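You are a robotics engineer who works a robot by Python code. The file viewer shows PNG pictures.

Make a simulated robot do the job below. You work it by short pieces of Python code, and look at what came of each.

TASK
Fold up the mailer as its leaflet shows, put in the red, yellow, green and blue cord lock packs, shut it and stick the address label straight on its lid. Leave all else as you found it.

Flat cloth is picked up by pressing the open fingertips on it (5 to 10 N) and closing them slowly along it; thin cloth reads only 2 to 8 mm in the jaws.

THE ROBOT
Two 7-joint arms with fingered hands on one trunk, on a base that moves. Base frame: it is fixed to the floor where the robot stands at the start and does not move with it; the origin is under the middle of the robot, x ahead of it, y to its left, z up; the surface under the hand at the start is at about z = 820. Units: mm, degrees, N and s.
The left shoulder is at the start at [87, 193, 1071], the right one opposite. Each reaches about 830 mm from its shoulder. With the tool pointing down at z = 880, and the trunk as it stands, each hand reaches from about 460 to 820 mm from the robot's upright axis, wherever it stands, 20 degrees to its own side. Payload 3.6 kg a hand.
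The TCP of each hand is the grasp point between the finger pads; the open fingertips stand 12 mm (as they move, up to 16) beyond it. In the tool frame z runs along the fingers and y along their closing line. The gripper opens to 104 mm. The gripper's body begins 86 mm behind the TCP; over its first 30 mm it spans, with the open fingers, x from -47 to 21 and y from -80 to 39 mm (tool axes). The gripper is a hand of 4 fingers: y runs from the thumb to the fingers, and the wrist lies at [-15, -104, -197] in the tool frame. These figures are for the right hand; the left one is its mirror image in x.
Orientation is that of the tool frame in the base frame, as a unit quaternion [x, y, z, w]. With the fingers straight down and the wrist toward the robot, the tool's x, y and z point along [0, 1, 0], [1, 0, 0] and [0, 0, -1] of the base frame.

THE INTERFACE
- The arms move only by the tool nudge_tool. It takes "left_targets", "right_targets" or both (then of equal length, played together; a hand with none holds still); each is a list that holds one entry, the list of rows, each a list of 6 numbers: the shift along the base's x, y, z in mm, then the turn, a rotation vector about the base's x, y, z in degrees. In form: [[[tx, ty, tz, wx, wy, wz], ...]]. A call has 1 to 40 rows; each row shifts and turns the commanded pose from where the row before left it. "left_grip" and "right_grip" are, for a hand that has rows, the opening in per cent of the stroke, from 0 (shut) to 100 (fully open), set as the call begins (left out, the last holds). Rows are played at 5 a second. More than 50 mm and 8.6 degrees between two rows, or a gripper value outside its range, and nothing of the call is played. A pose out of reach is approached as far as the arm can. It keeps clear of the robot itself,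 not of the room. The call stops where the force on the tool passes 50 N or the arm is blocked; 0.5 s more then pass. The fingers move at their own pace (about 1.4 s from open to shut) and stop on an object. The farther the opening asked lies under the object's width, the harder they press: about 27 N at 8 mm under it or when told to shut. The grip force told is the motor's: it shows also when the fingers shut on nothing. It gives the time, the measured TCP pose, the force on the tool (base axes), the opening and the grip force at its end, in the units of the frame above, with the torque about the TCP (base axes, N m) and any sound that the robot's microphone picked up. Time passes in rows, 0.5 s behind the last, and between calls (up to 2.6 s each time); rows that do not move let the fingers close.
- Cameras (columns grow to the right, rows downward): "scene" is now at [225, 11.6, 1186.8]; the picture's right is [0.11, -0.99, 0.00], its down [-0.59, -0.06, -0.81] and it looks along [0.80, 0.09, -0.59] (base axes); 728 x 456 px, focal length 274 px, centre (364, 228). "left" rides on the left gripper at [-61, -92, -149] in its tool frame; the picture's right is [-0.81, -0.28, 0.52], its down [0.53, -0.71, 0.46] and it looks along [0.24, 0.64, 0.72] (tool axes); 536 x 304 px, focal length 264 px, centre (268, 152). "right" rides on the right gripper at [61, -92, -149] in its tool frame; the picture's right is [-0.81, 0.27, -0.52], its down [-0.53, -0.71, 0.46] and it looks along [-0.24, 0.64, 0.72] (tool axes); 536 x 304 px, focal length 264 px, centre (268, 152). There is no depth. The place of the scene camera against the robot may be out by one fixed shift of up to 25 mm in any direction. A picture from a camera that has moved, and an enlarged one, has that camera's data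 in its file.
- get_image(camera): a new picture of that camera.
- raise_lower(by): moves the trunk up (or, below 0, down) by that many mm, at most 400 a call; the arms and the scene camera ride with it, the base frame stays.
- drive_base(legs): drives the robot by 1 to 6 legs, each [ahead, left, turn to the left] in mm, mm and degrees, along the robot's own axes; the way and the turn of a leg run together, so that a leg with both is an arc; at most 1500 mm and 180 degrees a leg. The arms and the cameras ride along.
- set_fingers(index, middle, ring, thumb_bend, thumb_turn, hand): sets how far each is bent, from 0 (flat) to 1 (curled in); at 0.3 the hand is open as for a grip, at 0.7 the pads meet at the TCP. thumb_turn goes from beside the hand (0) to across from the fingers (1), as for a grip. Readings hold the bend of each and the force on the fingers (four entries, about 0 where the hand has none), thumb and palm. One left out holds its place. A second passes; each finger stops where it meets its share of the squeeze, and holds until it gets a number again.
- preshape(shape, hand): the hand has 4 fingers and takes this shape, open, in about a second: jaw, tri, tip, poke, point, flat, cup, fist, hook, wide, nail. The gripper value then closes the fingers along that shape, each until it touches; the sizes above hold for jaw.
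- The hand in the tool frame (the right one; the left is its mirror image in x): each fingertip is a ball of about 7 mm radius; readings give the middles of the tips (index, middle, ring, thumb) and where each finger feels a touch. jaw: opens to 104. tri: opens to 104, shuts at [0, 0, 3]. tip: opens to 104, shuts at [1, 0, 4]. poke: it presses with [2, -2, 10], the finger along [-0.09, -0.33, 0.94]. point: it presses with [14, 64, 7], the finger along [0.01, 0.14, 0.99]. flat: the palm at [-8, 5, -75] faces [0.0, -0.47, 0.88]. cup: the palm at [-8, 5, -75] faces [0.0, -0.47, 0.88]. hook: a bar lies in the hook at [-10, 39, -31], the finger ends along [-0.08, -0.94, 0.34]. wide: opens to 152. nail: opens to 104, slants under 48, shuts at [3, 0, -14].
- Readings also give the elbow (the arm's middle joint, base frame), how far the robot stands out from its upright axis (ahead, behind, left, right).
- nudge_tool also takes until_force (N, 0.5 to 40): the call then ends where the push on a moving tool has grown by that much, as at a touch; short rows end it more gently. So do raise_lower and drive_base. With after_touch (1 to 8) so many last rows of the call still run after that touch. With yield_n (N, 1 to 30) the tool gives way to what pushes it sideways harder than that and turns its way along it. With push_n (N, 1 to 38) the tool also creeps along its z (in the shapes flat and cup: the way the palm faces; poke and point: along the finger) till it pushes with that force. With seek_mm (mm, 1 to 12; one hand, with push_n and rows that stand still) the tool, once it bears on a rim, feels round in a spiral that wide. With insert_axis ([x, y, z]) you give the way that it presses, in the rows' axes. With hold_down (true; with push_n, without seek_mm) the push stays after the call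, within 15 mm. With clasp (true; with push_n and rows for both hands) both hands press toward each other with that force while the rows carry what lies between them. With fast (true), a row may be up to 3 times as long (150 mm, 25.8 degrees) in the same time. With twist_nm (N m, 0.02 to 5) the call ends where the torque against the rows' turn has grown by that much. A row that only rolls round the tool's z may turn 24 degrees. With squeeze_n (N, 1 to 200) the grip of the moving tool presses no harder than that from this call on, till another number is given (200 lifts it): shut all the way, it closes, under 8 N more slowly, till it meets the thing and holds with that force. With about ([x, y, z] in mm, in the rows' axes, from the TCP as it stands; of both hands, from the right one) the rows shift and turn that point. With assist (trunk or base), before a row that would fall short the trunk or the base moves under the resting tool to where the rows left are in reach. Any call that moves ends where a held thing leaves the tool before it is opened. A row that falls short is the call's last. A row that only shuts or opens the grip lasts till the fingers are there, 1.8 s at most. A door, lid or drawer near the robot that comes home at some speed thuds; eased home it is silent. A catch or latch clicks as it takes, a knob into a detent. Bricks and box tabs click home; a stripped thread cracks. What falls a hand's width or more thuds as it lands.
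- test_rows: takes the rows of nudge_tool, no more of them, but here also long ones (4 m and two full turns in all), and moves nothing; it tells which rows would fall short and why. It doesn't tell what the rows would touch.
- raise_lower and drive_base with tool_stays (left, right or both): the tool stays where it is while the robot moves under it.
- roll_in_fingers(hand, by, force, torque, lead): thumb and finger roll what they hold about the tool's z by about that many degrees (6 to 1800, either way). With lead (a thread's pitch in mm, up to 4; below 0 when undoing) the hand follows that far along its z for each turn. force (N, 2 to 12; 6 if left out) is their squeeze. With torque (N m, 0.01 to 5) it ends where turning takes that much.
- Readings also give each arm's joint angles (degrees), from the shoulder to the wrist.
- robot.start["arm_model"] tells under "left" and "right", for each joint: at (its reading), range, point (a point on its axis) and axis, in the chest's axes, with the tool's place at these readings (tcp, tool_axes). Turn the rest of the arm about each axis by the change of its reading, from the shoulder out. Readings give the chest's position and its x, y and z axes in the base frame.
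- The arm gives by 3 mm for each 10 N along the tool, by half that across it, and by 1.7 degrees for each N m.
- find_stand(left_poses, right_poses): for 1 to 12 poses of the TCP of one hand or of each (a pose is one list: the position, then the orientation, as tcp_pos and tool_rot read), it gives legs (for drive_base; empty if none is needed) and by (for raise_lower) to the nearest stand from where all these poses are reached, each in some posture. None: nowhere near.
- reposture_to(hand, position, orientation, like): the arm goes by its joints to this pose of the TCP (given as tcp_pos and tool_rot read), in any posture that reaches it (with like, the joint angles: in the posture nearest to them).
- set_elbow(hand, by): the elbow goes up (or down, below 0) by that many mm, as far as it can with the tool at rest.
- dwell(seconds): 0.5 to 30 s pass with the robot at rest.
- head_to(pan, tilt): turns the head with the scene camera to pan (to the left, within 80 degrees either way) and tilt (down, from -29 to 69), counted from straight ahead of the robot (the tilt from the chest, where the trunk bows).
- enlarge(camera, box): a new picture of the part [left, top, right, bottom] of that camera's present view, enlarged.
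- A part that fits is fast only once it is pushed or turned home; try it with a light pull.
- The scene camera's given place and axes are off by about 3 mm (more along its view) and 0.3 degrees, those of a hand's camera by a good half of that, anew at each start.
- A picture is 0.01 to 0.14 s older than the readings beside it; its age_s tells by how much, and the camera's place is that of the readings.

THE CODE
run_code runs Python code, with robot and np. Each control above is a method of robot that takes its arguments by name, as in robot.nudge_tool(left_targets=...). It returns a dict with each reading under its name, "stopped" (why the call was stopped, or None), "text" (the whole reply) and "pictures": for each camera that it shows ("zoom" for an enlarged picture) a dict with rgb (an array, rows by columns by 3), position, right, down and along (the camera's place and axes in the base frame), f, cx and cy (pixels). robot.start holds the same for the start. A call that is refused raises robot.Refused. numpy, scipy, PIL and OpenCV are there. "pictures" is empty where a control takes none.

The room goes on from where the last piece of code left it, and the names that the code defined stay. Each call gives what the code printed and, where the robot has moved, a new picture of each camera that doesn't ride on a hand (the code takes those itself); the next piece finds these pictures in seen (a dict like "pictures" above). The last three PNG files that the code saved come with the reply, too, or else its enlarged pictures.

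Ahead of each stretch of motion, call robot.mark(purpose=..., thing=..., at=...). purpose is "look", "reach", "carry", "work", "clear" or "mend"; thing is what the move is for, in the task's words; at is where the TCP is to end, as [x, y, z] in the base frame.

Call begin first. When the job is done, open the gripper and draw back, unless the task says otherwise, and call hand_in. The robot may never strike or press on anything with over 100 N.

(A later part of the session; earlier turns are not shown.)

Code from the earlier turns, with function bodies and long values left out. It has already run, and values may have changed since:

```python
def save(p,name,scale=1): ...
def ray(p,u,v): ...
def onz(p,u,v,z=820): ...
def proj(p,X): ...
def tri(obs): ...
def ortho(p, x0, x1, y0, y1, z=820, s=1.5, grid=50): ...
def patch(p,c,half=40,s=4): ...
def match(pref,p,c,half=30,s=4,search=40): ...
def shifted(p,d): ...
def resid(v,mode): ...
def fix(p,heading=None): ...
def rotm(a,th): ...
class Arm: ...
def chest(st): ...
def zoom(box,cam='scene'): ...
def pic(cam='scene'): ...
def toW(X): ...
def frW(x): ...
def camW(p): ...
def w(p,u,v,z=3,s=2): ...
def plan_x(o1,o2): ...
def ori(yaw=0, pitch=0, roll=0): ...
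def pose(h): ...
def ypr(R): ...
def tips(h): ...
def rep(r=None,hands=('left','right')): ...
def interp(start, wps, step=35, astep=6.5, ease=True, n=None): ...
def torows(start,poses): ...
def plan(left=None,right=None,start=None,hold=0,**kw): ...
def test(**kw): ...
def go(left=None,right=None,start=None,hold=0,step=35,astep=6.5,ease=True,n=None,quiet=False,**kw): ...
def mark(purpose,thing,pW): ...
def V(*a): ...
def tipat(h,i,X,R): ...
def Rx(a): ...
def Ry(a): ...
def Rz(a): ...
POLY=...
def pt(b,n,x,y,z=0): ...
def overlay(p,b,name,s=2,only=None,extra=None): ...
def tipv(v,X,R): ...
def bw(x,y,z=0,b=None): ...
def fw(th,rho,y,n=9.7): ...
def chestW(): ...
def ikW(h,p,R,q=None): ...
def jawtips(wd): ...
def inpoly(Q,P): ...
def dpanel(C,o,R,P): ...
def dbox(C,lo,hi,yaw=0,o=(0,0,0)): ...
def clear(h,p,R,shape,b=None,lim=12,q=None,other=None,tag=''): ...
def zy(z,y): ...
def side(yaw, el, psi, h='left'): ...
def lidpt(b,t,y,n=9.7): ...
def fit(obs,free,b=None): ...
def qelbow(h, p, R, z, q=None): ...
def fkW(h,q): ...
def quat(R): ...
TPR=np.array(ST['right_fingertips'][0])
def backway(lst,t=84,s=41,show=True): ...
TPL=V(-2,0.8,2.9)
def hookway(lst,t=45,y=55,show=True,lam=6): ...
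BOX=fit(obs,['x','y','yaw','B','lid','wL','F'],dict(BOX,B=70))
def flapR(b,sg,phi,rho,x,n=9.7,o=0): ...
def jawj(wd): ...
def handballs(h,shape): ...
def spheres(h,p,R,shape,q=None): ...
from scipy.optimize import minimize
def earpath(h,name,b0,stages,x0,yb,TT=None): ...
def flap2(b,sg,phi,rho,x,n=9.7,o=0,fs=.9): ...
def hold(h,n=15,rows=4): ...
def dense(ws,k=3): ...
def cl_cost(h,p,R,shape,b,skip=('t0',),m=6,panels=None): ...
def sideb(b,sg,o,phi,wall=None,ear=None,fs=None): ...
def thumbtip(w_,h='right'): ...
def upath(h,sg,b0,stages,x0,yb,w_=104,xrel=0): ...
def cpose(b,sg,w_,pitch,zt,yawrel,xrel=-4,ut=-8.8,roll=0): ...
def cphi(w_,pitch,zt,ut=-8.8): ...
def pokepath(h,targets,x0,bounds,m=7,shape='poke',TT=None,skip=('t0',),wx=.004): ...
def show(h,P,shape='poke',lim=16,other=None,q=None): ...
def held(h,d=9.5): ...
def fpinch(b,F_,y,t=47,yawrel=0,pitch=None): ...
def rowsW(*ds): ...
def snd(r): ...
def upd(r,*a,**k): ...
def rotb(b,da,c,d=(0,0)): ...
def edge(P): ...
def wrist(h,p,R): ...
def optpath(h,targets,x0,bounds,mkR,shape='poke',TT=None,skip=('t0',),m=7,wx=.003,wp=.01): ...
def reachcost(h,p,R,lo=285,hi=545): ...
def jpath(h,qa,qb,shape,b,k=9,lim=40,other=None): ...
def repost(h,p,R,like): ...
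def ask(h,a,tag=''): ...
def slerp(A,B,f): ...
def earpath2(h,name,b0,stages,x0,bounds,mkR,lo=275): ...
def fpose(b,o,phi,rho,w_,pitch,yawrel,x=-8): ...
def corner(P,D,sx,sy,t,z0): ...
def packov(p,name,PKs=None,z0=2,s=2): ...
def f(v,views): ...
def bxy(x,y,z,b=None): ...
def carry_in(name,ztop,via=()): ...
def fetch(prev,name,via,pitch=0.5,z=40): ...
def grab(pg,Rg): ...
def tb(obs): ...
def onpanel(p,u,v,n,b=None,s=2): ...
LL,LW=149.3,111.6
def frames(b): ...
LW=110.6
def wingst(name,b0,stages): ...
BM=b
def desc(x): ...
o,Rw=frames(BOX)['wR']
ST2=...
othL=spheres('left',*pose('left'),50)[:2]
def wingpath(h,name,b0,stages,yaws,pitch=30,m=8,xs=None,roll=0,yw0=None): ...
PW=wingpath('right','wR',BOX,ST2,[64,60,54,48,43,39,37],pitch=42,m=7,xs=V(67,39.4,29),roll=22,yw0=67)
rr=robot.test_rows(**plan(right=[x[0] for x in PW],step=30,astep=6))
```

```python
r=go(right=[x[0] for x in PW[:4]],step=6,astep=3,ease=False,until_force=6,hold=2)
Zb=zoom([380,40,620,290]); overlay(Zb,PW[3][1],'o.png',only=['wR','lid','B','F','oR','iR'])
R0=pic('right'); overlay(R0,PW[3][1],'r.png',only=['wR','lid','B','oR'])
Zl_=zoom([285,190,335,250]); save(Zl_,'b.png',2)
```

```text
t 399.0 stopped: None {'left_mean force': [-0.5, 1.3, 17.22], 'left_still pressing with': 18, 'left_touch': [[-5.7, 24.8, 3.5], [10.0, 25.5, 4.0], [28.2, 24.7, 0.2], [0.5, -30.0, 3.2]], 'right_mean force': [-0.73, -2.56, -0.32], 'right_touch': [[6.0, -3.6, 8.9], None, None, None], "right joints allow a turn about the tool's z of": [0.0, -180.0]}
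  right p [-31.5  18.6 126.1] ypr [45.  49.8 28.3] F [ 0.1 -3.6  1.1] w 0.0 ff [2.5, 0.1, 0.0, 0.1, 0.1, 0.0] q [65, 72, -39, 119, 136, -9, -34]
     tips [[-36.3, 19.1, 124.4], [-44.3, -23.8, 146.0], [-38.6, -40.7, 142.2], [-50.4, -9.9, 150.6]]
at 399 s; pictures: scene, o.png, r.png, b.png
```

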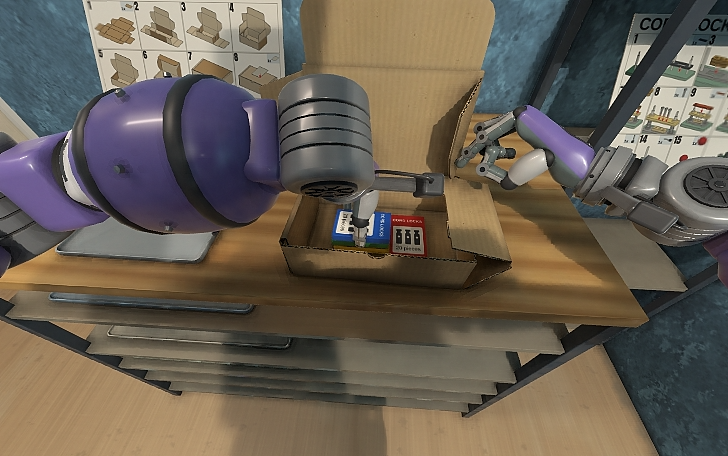

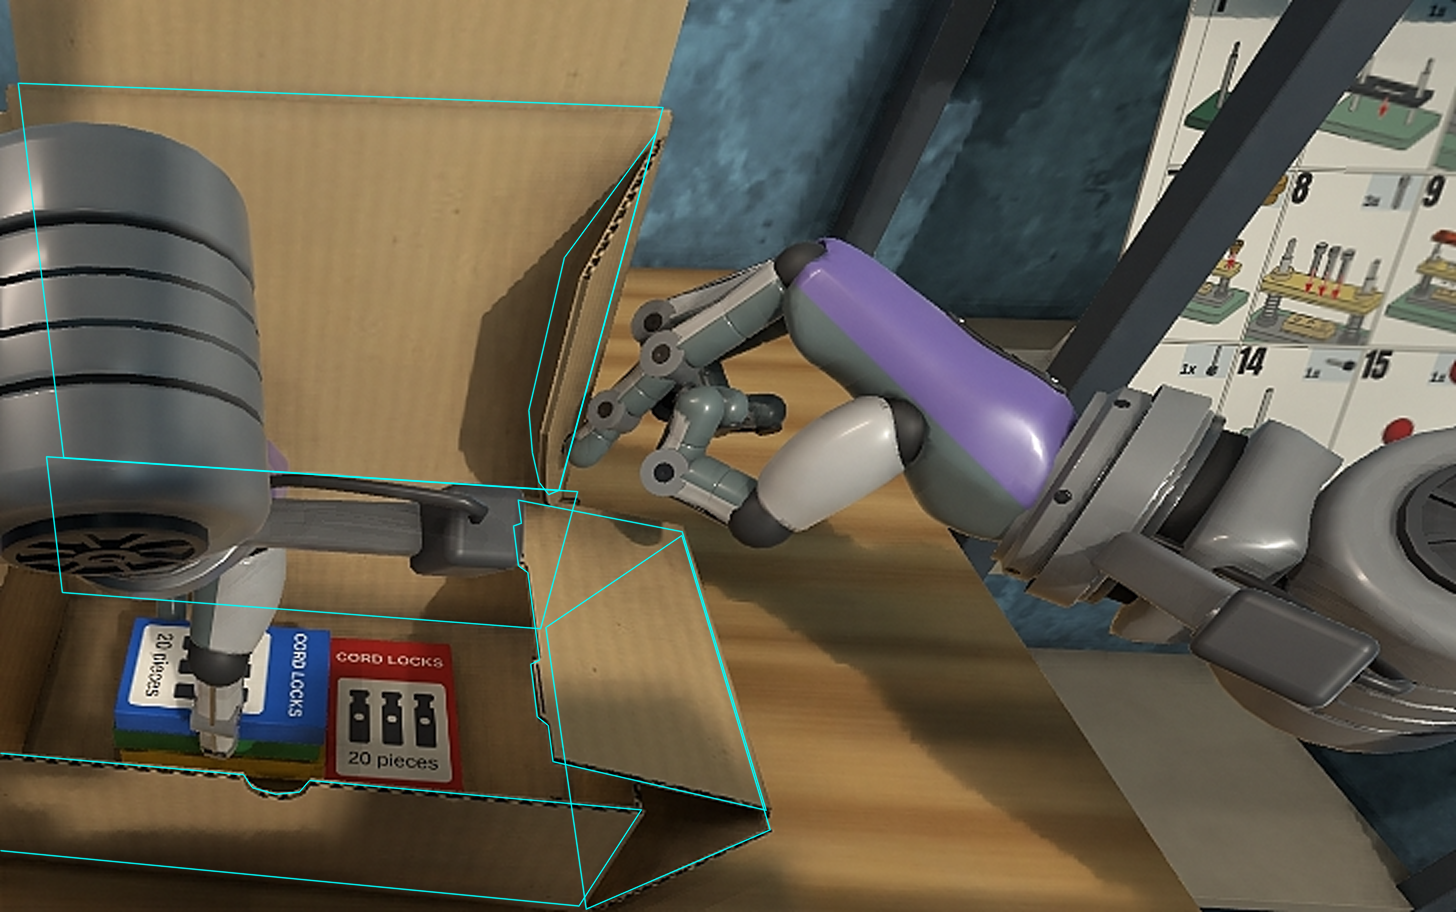

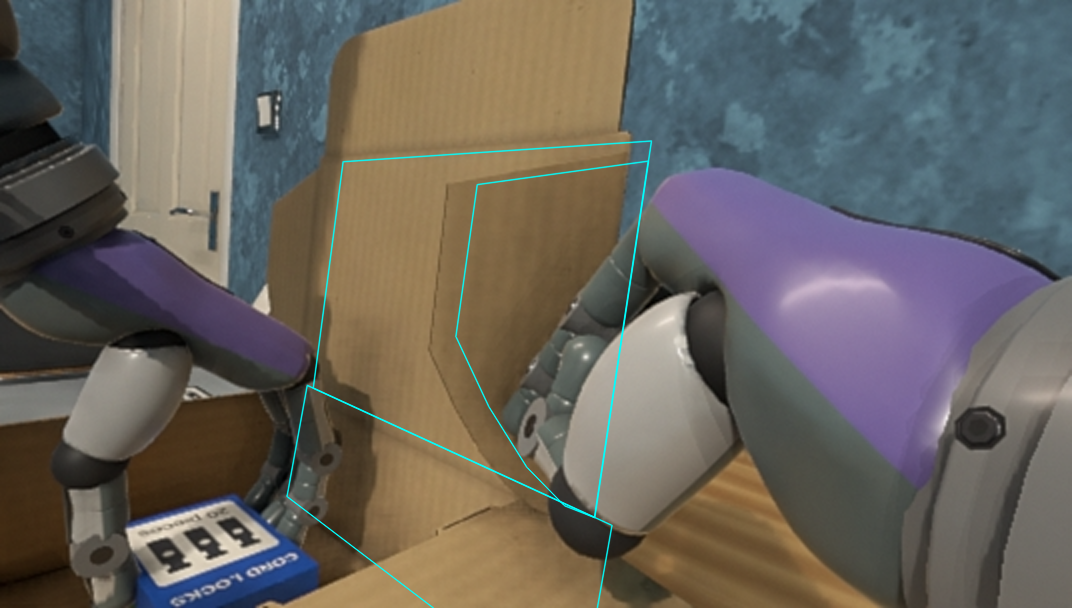

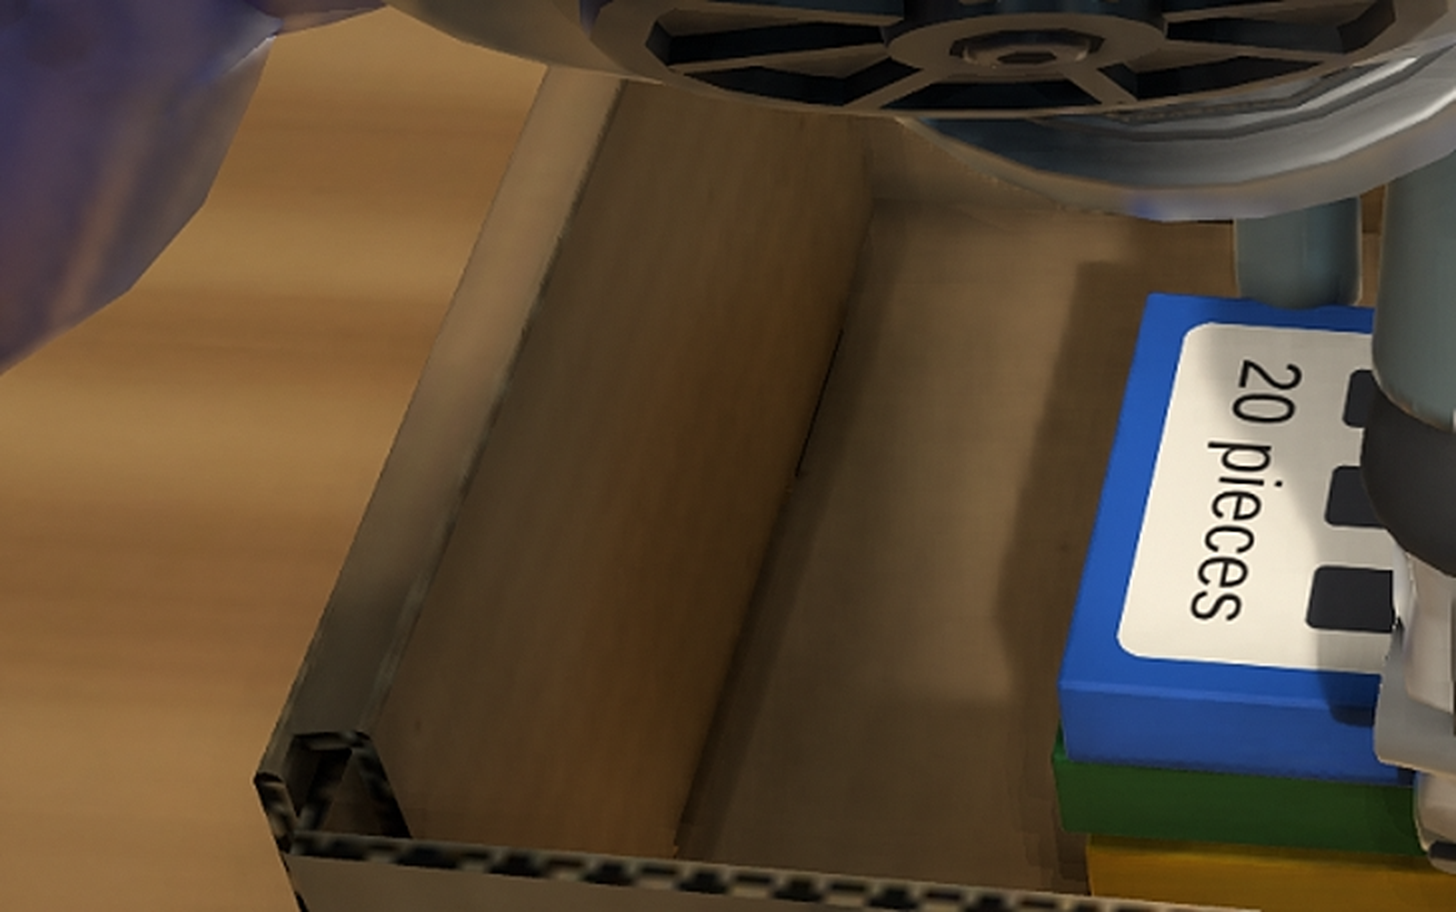

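```python
ob=[(Zb,672,112,'lid',LL+1,-LW-1.3),(Zb,8,86,'lid',LL+1,LW+1.3),(Zb,585,268,'wR',119,-65.5),(Zb,541,432,'wR',66,-65.5),(Zb,641,811,'F',-75.2,-118.6),(Zb,586,908,'oR',-77.4,0),
(R0,629,132,'lid',LL+1,-LW-1.3),(R0,447,184,'wR',119,-65.5),(R0,429,348,'wR',66,-65.5),(R0,272,204,'wL',119,65.5)]
b=fit(ob,['B','lid','wR','yaw'],PW[3][1])
o,Rw=frames(b)['wR']; print('tip in wing frame',np.round(Rw.T@(tips('right')[0]-o),1))
r=go(right=[x[0] for x in PW[4:6]],step=5,astep=3,ease=False,until_force=4,hold=2)
Zb=zoom([380,40,620,290]); overlay(Zb,PW[5][1],'o.png',only=['wR','lid','B','F','oR','iR'])
R0=pic('right'); overlay(R0,PW[5][1],'r.png',only=['wR','lid','B','oR'])
Zl_=zoom([285,190,335,250]); save(Zl_,'b.png',2)
```

```text
{'B': 90.8, 'lid': -4.9, 'wR': 116.8, 'yaw': -7.2} res mm [1.9, 1.5, 3.5, 0.5, 0.2, 0.7, 4.7, 3.5, 3.0, 0.7]
tip in wing frame [ 45.5 -33.9  -8.8]
t 401.3 stopped: None {'left_mean force': [-0.24, 0.41, 16.71], 'left_still pressing with': 18, 'left_touch': [[-6.1, 24.7, 3.6], [9.5, 25.3, 4.1], [28.4, 25.2, 0.3], [-0.1, -30.0, 2.6]], 'right_mean force': [-1.45, -1.14, -0.28], 'right_touch': [[7.0, -6.6, 7.0], None, None, None], "right joints allow a turn about the tool's z of": [20.0, -10.0]}
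  right p [-11.4  41.6 128.6] ypr [30.7 54.4 25.2] F [-1.7 -0.6 -1.1] w 0.0 ff [1.6, 0.2, 0.1, 0.1, 0.0, 0.0] q [98, 72, -81, 129, 146, 28, -46]
     tips [[-19.6, 44.3, 125.1], [-37.3, 4.8, 146.7], [-36.3, -13.1, 143.1], [-39.6, 19.9, 150.9]]
at 402 s; pictures: scene, o.png, r.png, b.png
```

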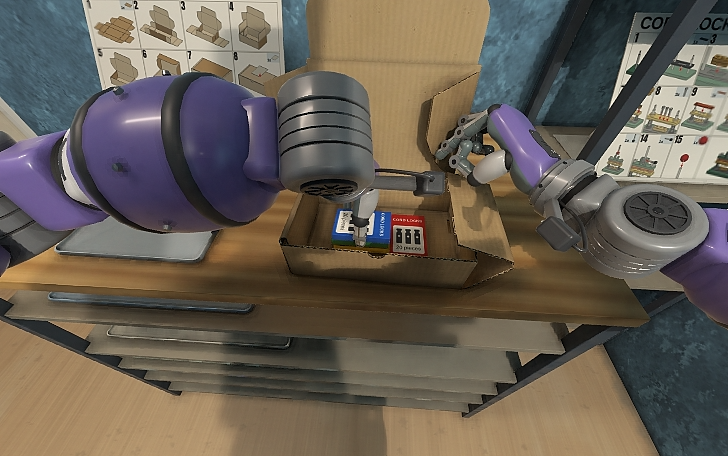

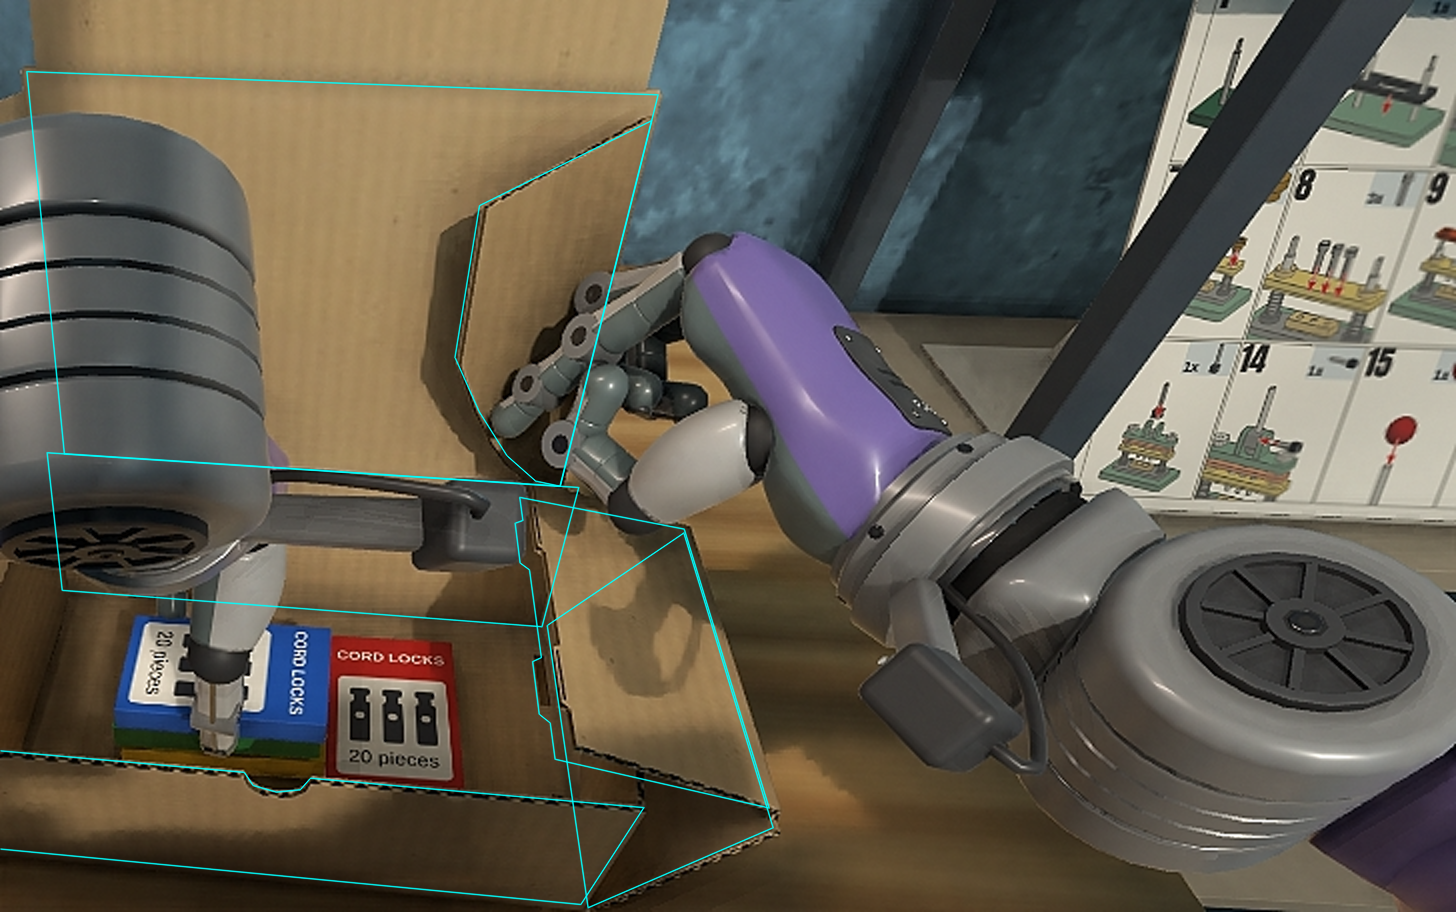

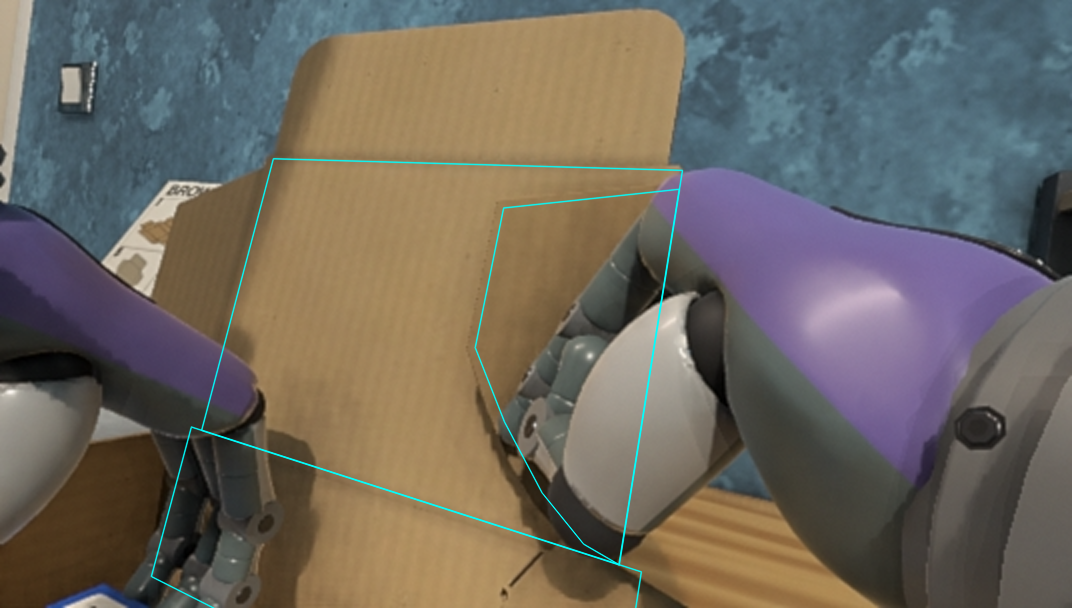

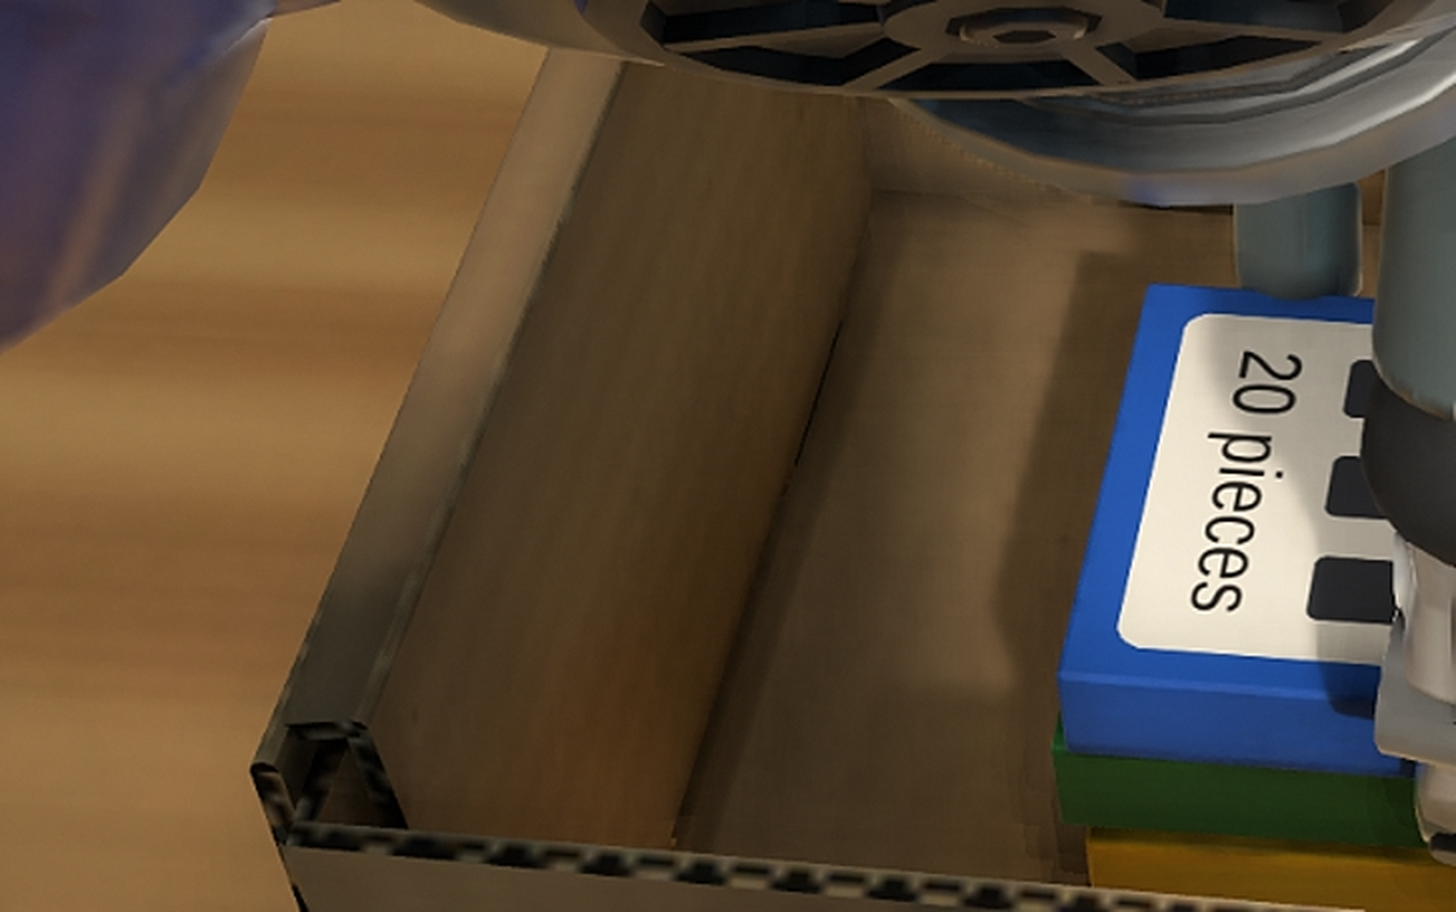

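```python
Za=zoom([410,150,530,290]); 
ob=[(Zb,661,91,'lid',LL+1,-LW-1.3),(Zb,22,68,'lid',LL+1,LW+1.3),(Zb,481,207,'wR',119,-65.5),(Zb,458,357,'wR',66,-65.5),(Zb,644,808,'F',-75.2,-118.6),(Zb,589,906,'oR',-77.4,0),
(Zb,778,832,'oR',-77.4,-75.8),(Zb,776,811,'iR',-73.3,0,-1.3),(Zb,576,746,'iR',-70.7,-73.8,-1.3),(Zb,687,526,'iR',73.3,0,-1.3),
(R0,681,166,'lid',LL+1,-LW-1.3),(R0,497,203,'wR',119,-65.5),(R0,468,346,'wR',66,-65.5),(R0,178,205,'wL',119,65.5),(R0,502,592,'iR',27,-77.4,-1.3)]
b=fit(ob,['B','lid','wR','yaw','oR','iR'],dict(PW[5][1],sR=56)); BM=b
overlay(Za,b,'a.png',only=['wR','lid','B','F','oR','iR','sR']); overlay(R0,b,'r.png',only=['wR','lid','B','F','oR','iR','sR'])
def ppd(b,n1,n2):
    F=frames(b); out=[]
    for a,c in((n1,n2),(n2,n1)):
        P=np.array(POLY[a],float); E=np.concatenate([np.linspace(P[i],P[(i+1)%len(P)],40) for i in range(len(P))]); X=F[a][0]+np.c_[E,np.zeros(len(E))]@F[a][1].T
        L=(X-F[c][0])@F[c][1]; ins=inpoly(L[:,:2],np.array(POLY[c],float)); Q=np.array(POLY[c],float); AB=np.roll(Q,-1,0)-Q
        t=np.clip(((L[:,None,:2]-Q)*AB).sum(-1)/(AB**2).sum(-1),0,1); d2=np.linalg.norm(L[:,None,:2]-Q-t[...,None]*AB,axis=-1).min(1); d2[ins]=0
        out.append(np.hypot(d2,L[:,2]).min())
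    return round(min(out),1)
for B_,l_ in ((82,3),(86,0)):
    print(B_,[(wa,ppd(dict(b,wR=wa,B=B_,lid=l_),'wR','iR')) for wa in (150,135,120,110,100,90,80)])
clear('right',*pose('right'),'poke',b,lim=25,other=othL)
```

```text
{'B': 83.5, 'lid': -3.0, 'wR': 150.7, 'yaw': -7.0, 'oR': 52.2, 'iR': 56.6} res mm [0.5, 0.3, 0.7, 0.8, 0.4, 0.5, 0.8, 1.4, 0.8, 2.2, 2.2, 2.5, 1.9, 1.5, 0.7]
82 [(150, np.float64(7.1)), (135, np.float64(3.0)), (120, np.float64(1.6)), (110, np.float64(1.3)), (100, np.float64(1.3)), (90, np.float64(1.6)), (80, np.float64(2.1))]
86 [(150, np.float64(2.1)), (135, np.float64(0.1)), (120, np.float64(0.1)), (110, np.float64(0.0)), (100, np.float64(0.1)), (90, np.float64(0.0)), (80, np.float64(0.0))]
 r p [-11, 42, 129] q [98, 72, -81, 129, 146, 28, -46]  t0/wR:-4 f1/wR:5 f0/wR:5 f2/wR:10 f1/lid:12 f2/lid:12 t0/lid:20 t1/wR:24 f0/lid:25
at 402 s; pictures: a.png, r.png
```

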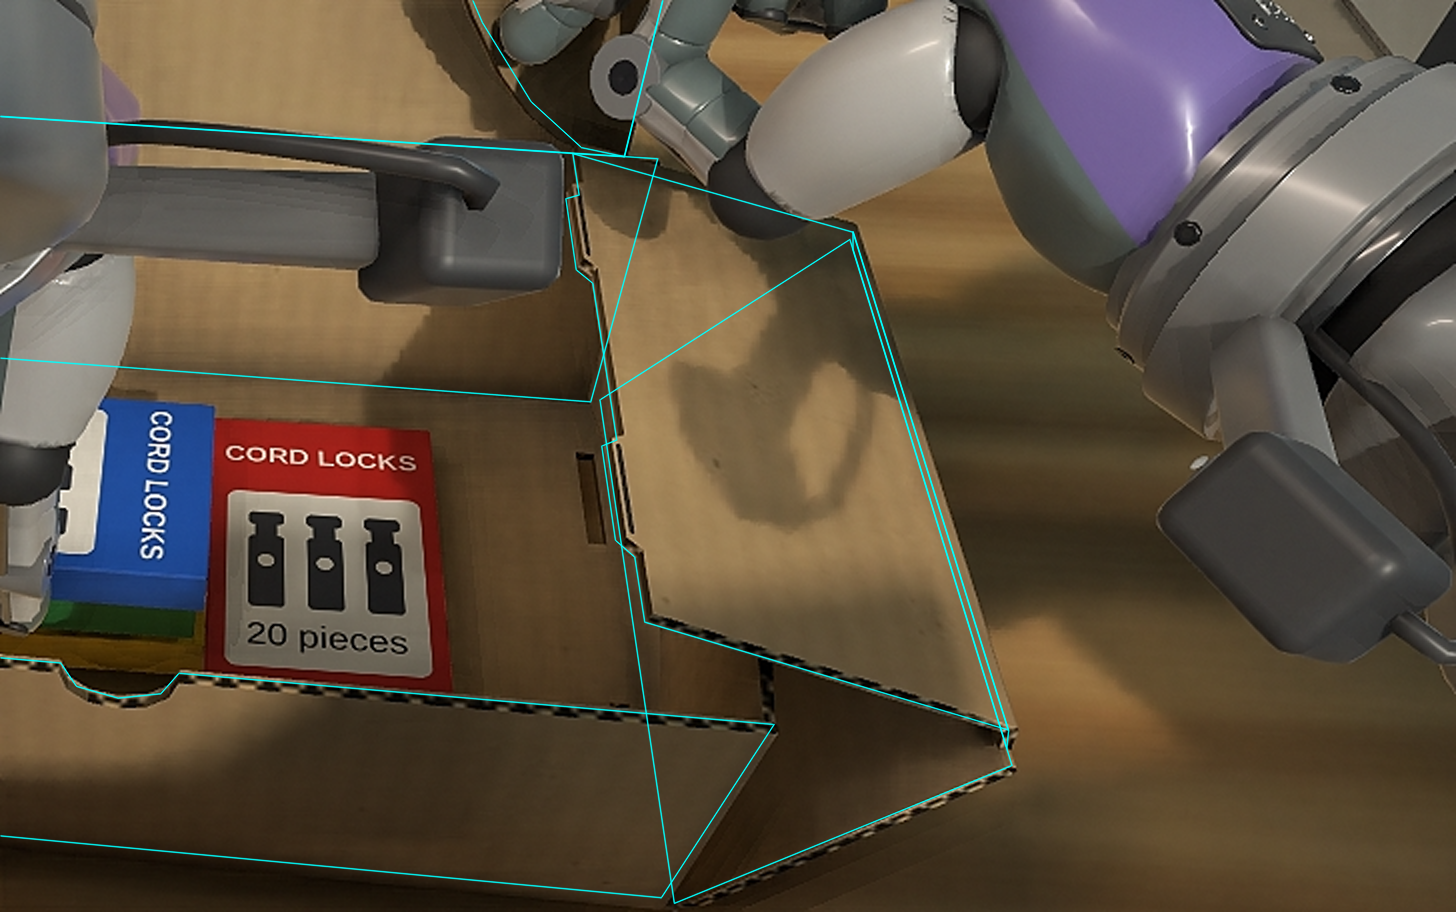

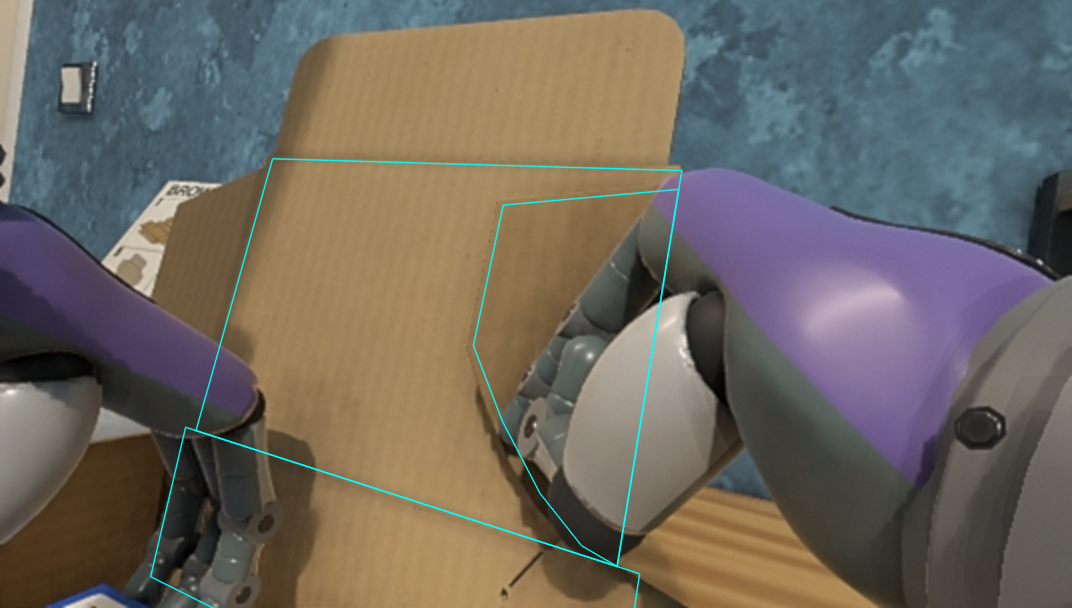

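```python
p,R=pose('right')
r=go(right=[(p+V(10,2,2),R)],step=4,ease=False,until_force=2,hold=2)
Zb=zoom([380,40,620,290]); overlay(Zb,dict(BM,wR=162),'o.png',only=['wR','lid','B','F','oR','iR'])
R0=pic('right'); overlay(R0,dict(BM,wR=162),'r.png',only=['wR','lid','B','oR'])
Zl_=zoom([285,190,335,250]); save(Zl_,'b.png',2)
```

```text
t 403.1 stopped: None {'left_mean force': [-0.24, 0.57, 16.45], 'left_still pressing with': 18, 'left_touch': [[-6.8, 25.1, 3.9], [10.2, 24.1, 3.6], [27.9, 24.8, -0.3], [-0.1, -31.1, 3.3]], 'right_mean force': [-2.29, 0.16, -0.13], 'right_touch': [[-0.9, -5.6, 7.6], [-14.6, 35.6, -22.9], None, None], "right joints allow a turn about the tool's z of": [20.0, -10.0]}
  right p [ -0.7  44.8 131.8] ypr [30.7 54.4 25.2] F [-1.5  0.1  0. ] w 0.0 ff [1.6, 0.5, 0.0, 0.1, 0.0, 0.0] q [99, 71, -81, 128, 148, 27, -47]
     tips [[-4.7, 46.6, 128.6], [-27.0, 7.2, 150.7], [-25.7, -9.9, 146.3], [-29.0, 23.1, 154.1]]
at 403 s; pictures: scene, o.png, r.png, b.png
```

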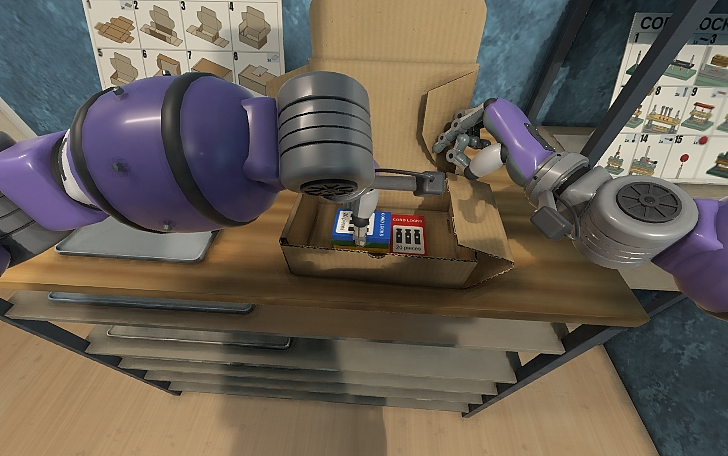

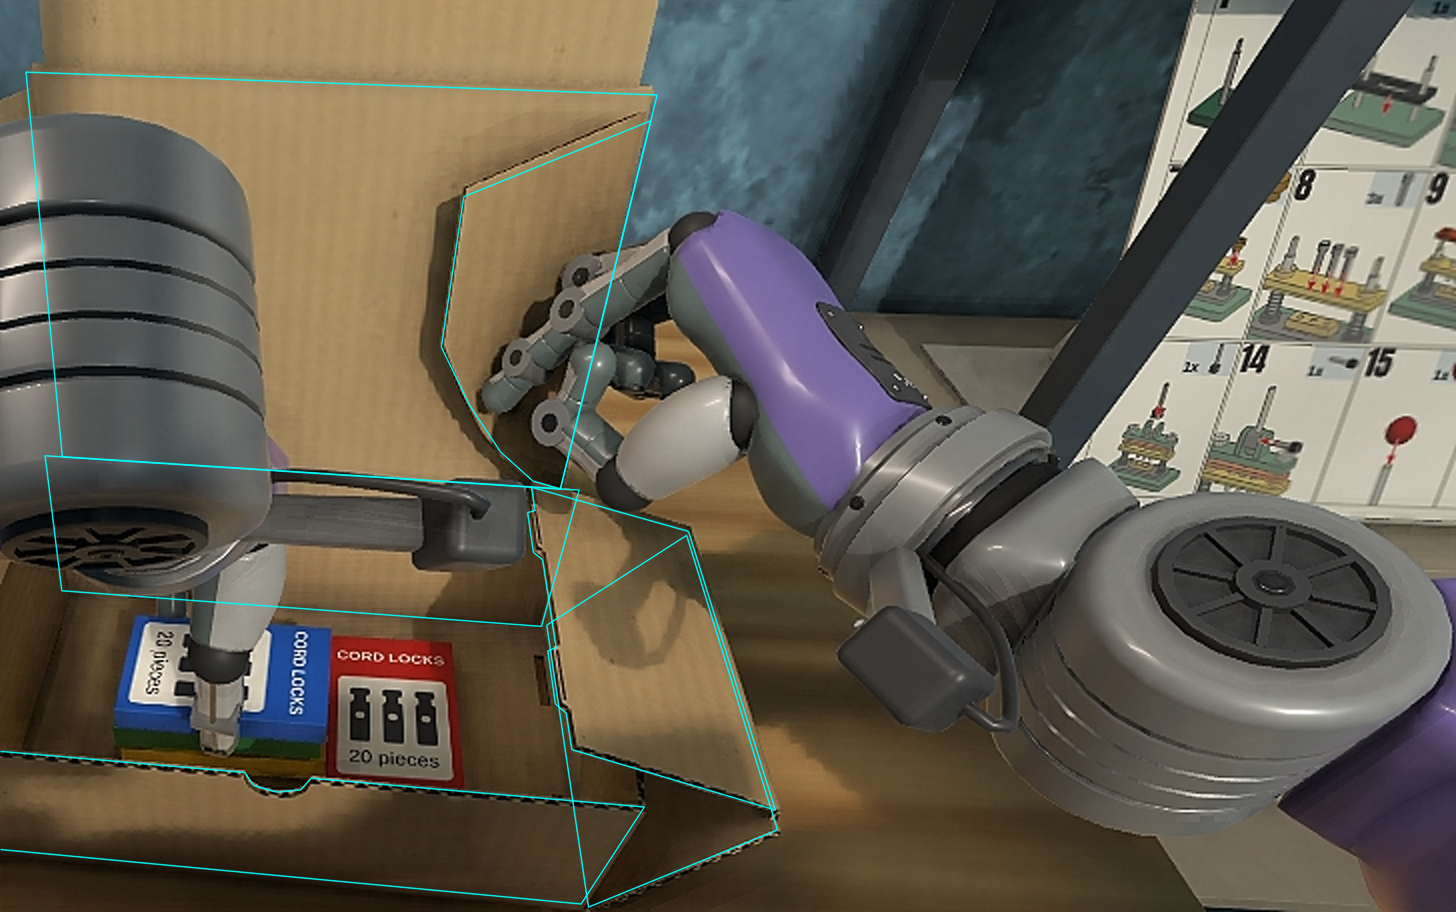

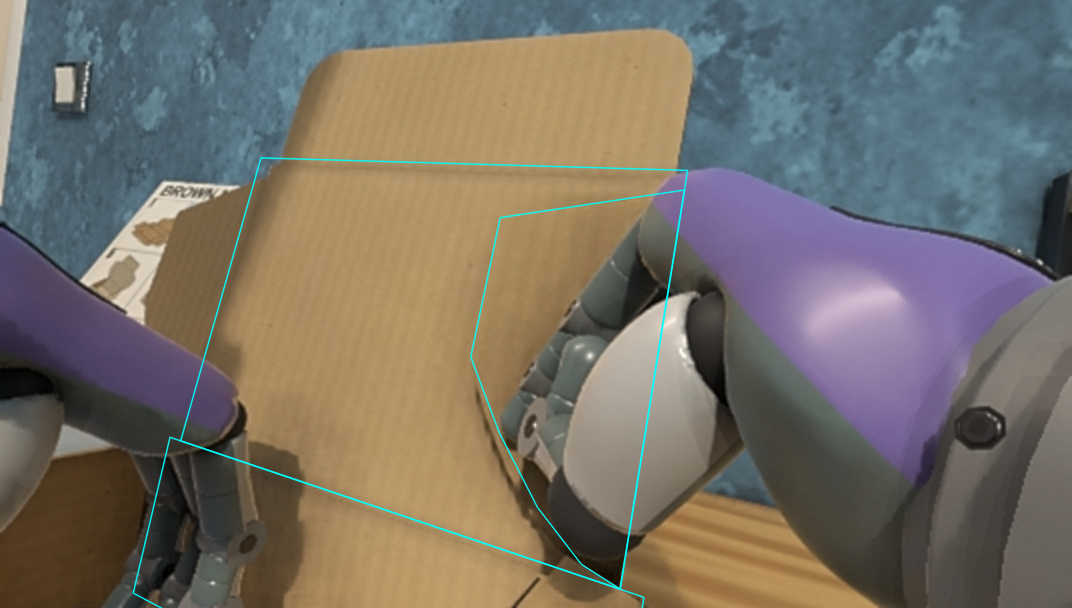

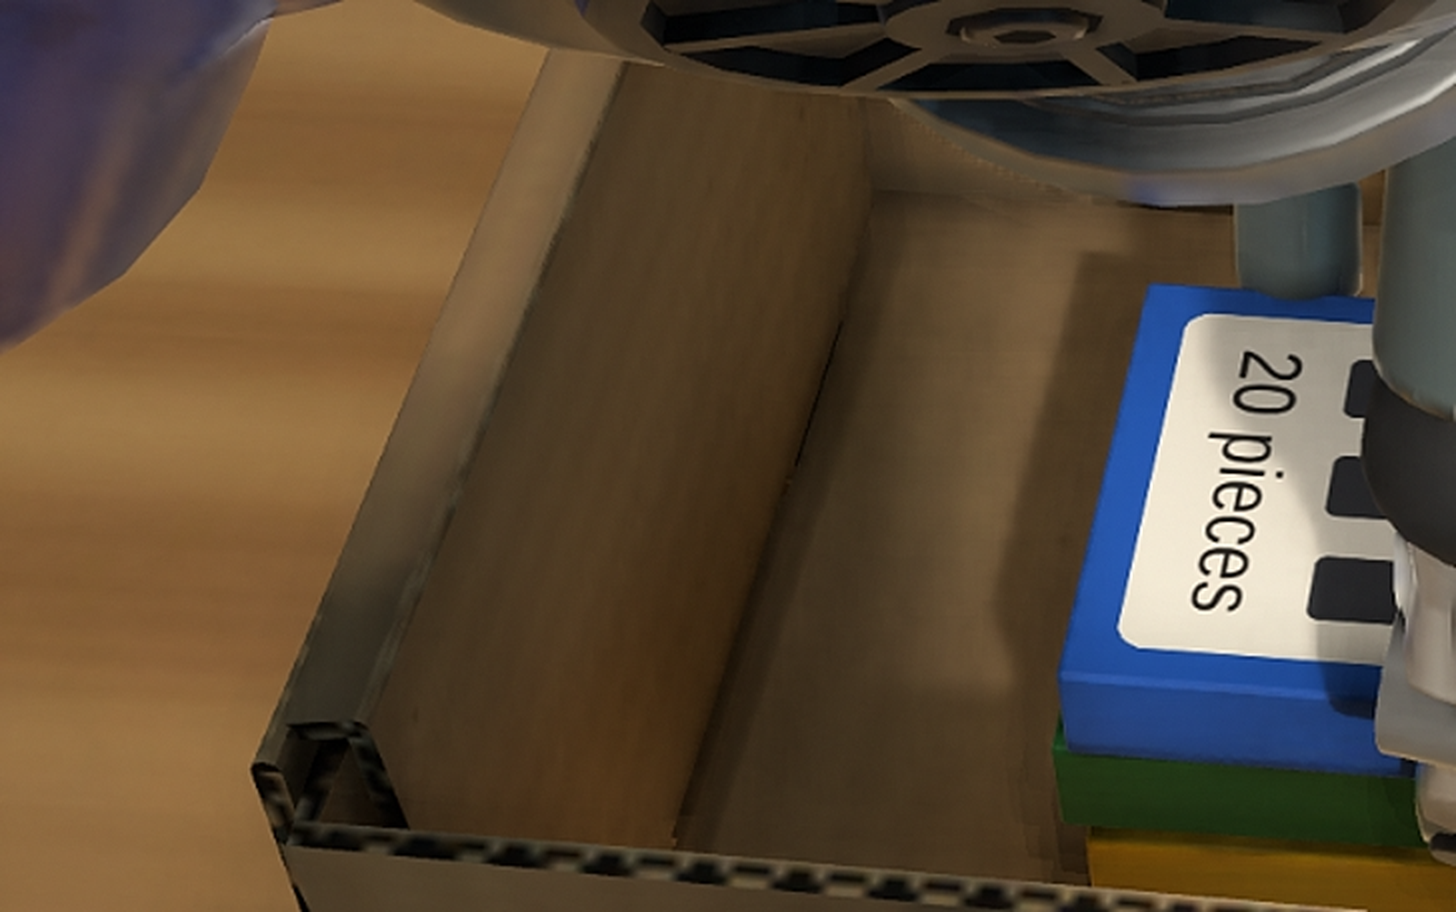

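```python
BOX.update(BM); BOX.update(B=82.5,lid=2,wR=85)
def tobox(X,b=None): b=b or BOX; return Rz(b['yaw']).T@(np.array(X)-V(b['x'],b['y'],0))
print('red edge',np.round(tobox(w(Za,431,432,14.2)),1),np.round(tobox(w(Za,447,685,14.2)),1),'slot',np.round(tobox(w(Za,577,453,2.7)),1),np.round(tobox(w(Za,605,544,2.7)),1))
def mpose(o,phi,rt,w_,pitch,gap=0,yawrel=80,x=-34,b0=None):
    b=dict(b0 or BOX); b.update(oR=o,sR=phi*.5,iR=phi*.5)
    X=pt(b,'oR',x,-rt,-7.6-gap); return tipv(V(0,-(w_/2+7),2.3),X,ori(b['yaw']+yawrel,pitch,0)),b
MS=[(52,113,52,72,52,40),(52,113,52,72,52,6),(65,112,54,72,44,0),(78,112,56,72,34,0),(88,113,56,72,22,0),(89,128,54,52,9,0),(89,146,41,34,8,0),(89.5,166,30,19,7,0),(90,178,30,9,7,0)]
q=None
for o,phi,rt,w_,pi_,gap in MS:
    (p,R),b=mpose(o,phi,rt,w_,pi_,gap); q=clear('right',p,R,w_,b,lim=16,q=q,other=othL,tag=str((o,phi,w_,pi_)))
    T=p+R@V(0,w_/2+7,3.5); oo,Rf=frames(b)['iR']; print('     finger on flap',np.round(Rf.T@(T-oo),1),'wing-flap',ppd(b,'wR','iR'),ppd(b,'wR','sR'))
```

```text
red edge [ 47.1 -72.4  14.2] [-33.9 -72.8  14.2] slot [  55.  -112.7    2.7] [  23.5 -116.7    2.7]
(52, 113, 72, 52) r p [-117, -34, 48] q [95, 82, -87, 105, 7, 52, 60]  t0/iR:-4 t1/iR:-3 t2/iR:1 t3/table:5 t0/eFR:10 f0/iR:12 f1/iR:13 th/table:13 t1/eFR:15
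     finger on flap [-24.6 -31.   -5.7] wing-flap 1.8 56.4
(52, 113, 72, 52) r p [-114, -8, 69] q [97, 81, -86, 110, 7, 46, 63]  t3/oR:3 t0/iR:9 t1/iR:10 th/oR:11 th/sR:13 t2/iR:14 t3/sR:15
     finger on flap [-24.6 -62.2 -19. ] wing-flap 1.8 56.4
(65, 112, 72, 44) r p [-111, 9, 79] q [104, 81, -86, 115, -7, 38, 80]  t3/oR:-3 th/oR:7 th/sR:8 t3/sR:10 th/iR:15 t3/iR:16
     finger on flap [-23.1 -62.7 -27.8] wing-flap 5.1 39.2
(78, 112, 72, 34) r p [-108, 25, 80] q [114, 78, -90, 118, -29, 34, 104]  t3/oR:-3 th/oR:8 th/sR:9 t3/sR:10 t3/eFR:11 th/iR:16 t3/iR:16
     finger on flap [-21.5 -58.8 -32.8] wing-flap 5.8 21.3
(88, 113, 72, 22) r p [-106, 39, 75] q [126, 73, -97, 120, -52, 36, 131]  t3/oR:-3 t3/eFR:2 th/oR:7 th/sR:9 t3/sR:9 th/eFR:13 palm/wR:14 th/iR:15 t3/iR:15
     finger on flap [-20.1 -60.2 -31.4] wing-flap 3.9 7.6
(89, 128, 52, 9) r p [-107, 33, 63] q [133, 68, -101, 120, -66, 44, 148]  t3/oR:-3 t3/eFR:1 th/oR:5 th/sR:7 t1/iR:8 th/eFR:9 t3/sR:9 t2/iR:9 t0/iR:10 th/iR:13 palm/wR:14 t3/iR:15
     finger on flap [-22.6 -50.9 -19.1] wing-flap 5.0 6.1
(89, 146, 34, 8) r p [-110, 25, 48] q [132, 68, -102, 120, -67, 44, 147]  t3/oR:-3 t1/iR:-1 t2/iR:-1 t3/eFR:1 t0/iR:2 th/oR:7 th/eFR:10 th/sR:13 f1/iR:13 f2/iR:13 palm/wR:13 f0/iR:16
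     finger on flap [-25.7 -45.4 -10.4] wing-flap 6.0 6.1
(89.5, 166, 19, 7) r p [-112, 19, 36] q [131, 69, -103, 120, -68, 44, 146]  t2/iR:-6 t3/oR:-3 t1/iR:-3 t0/iR:-1 t3/eFR:0 f2/iR:6 f1/iR:7 th/oR:8 f0/iR:10 th/eFR:11 t2/eFR:11 t2/eBR:12 t1/eFR:13 t2/oR:13 t0/eFR:16 t1/oR:16
     finger on flap [-28.3 -47.3  -8. ] wing-flap 5.9 5.8
(90, 178, 9, 7) r p [-113, 14, 35] q [131, 70, -103, 120, -68, 44, 145]  t2/iR:-7 t1/iR:-4 t3/oR:-3 t0/iR:-1 t3/eFR:0 t2/eFR:2 f2/iR:2 t2/oR:3 f1/iR:3 t1/eFR:4 t0/eFR:6 t2/eBR:6 t1/oR:6 f0/iR:6 t3/iR:7 th/oR:9 t0/oR:9 f1/eFR:10 f2/eFR:10 th/eFR:11 f2/oR:11 f2/eBR:12 f1/sR:12 f2/sR:12 f0/eFR:13 f1/oR:13 f0/oR:16 f0/sR:16
     finger on flap [-30.  -44.6  -7.8] wing-flap 5.8 5.7
at 403 s; pictures: none, as the robot has not moved
```

```python
print(robot.start['arm_model']['right']['range'])
back=[PW[4][0],PW[3][0],PW[2][0],PW[1][0],(V(-62,-45,135),ori(62,45,20))]
MS=[(52,113,50,72,50,36),(52,113,50,72,50,6),(65,112,53,72,42,0),(78,112,56,72,30,0),(89,113,56,72,16,0),(89.5,135,52,52,4,0),(89.5,146,41,34,6,0),(89.5,166,30,19,7,0),(90,178,30,9,7,0)]
for yr in (80,70):
    MP=[mpose(*a,yawrel=yr)[0] for a in MS]
    way=back+[(V(-105,-70,105),ori(70,50,5))]+MP
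    pl=plan(right=way,step=45,astep=8,ease=False); print(len(pl['right_targets'][0]))
    print(robot.test_rows(**pl)['text'])
qg=V(95,70,-60,105,120,-45,-40)
for a in MP: qg=clear('right',*a,50,None,q=qg)
```

```text
[[-66.0, 170.0], [-23.0, 147.0], [-147.0, 147.0], [2.0, 144.0], [-164.0, 164.0], [-115.0, 115.0], [-172.0, 172.0]]
17
every row is in reach
right fingertips at the last pose, as now bent (base frame): [[308.0, -562.0, 854.0], [317.0, -570.0, 902.0], [329.0, -581.0, 909.0], [304.0, -562.0, 895.0]]
17
every row is in reach
right fingertips at the last pose, as now bent (base frame): [[309.0, -562.0, 854.0], [316.0, -572.0, 902.0], [327.0, -584.0, 909.0], [305.0, -561.0, 895.0]]
 r p [-112, -31, 48] q [24, 72, -6, 114, 161, -39, -98]  
 r p [-109, -7, 67] q [30, 73, -10, 118, 159, -34, -94]  
 r p [-106, 9, 77] q [48, 79, -26, 122, 148, -28, -77]  
 r p [-102, 24, 78] q [74, 77, -44, 125, 116, -32, -40]  
 r p [-98, 39, 71] q [88, 68, -51, 125, 95, -50, -16]  
 r p [-102, 32, 58] q [95, 62, -55, 123, 89, -64, -9]  
 r p [-106, 24, 47] q [91, 65, -54, 124, 90, -59, -12]  
 r p [-109, 17, 36] q [89, 68, -54, 124, 91, -56, -14]  
 r p [-112, 13, 35] q [88, 69, -54, 125, 91, -56, -15]
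at 403 s; pictures: scene
```

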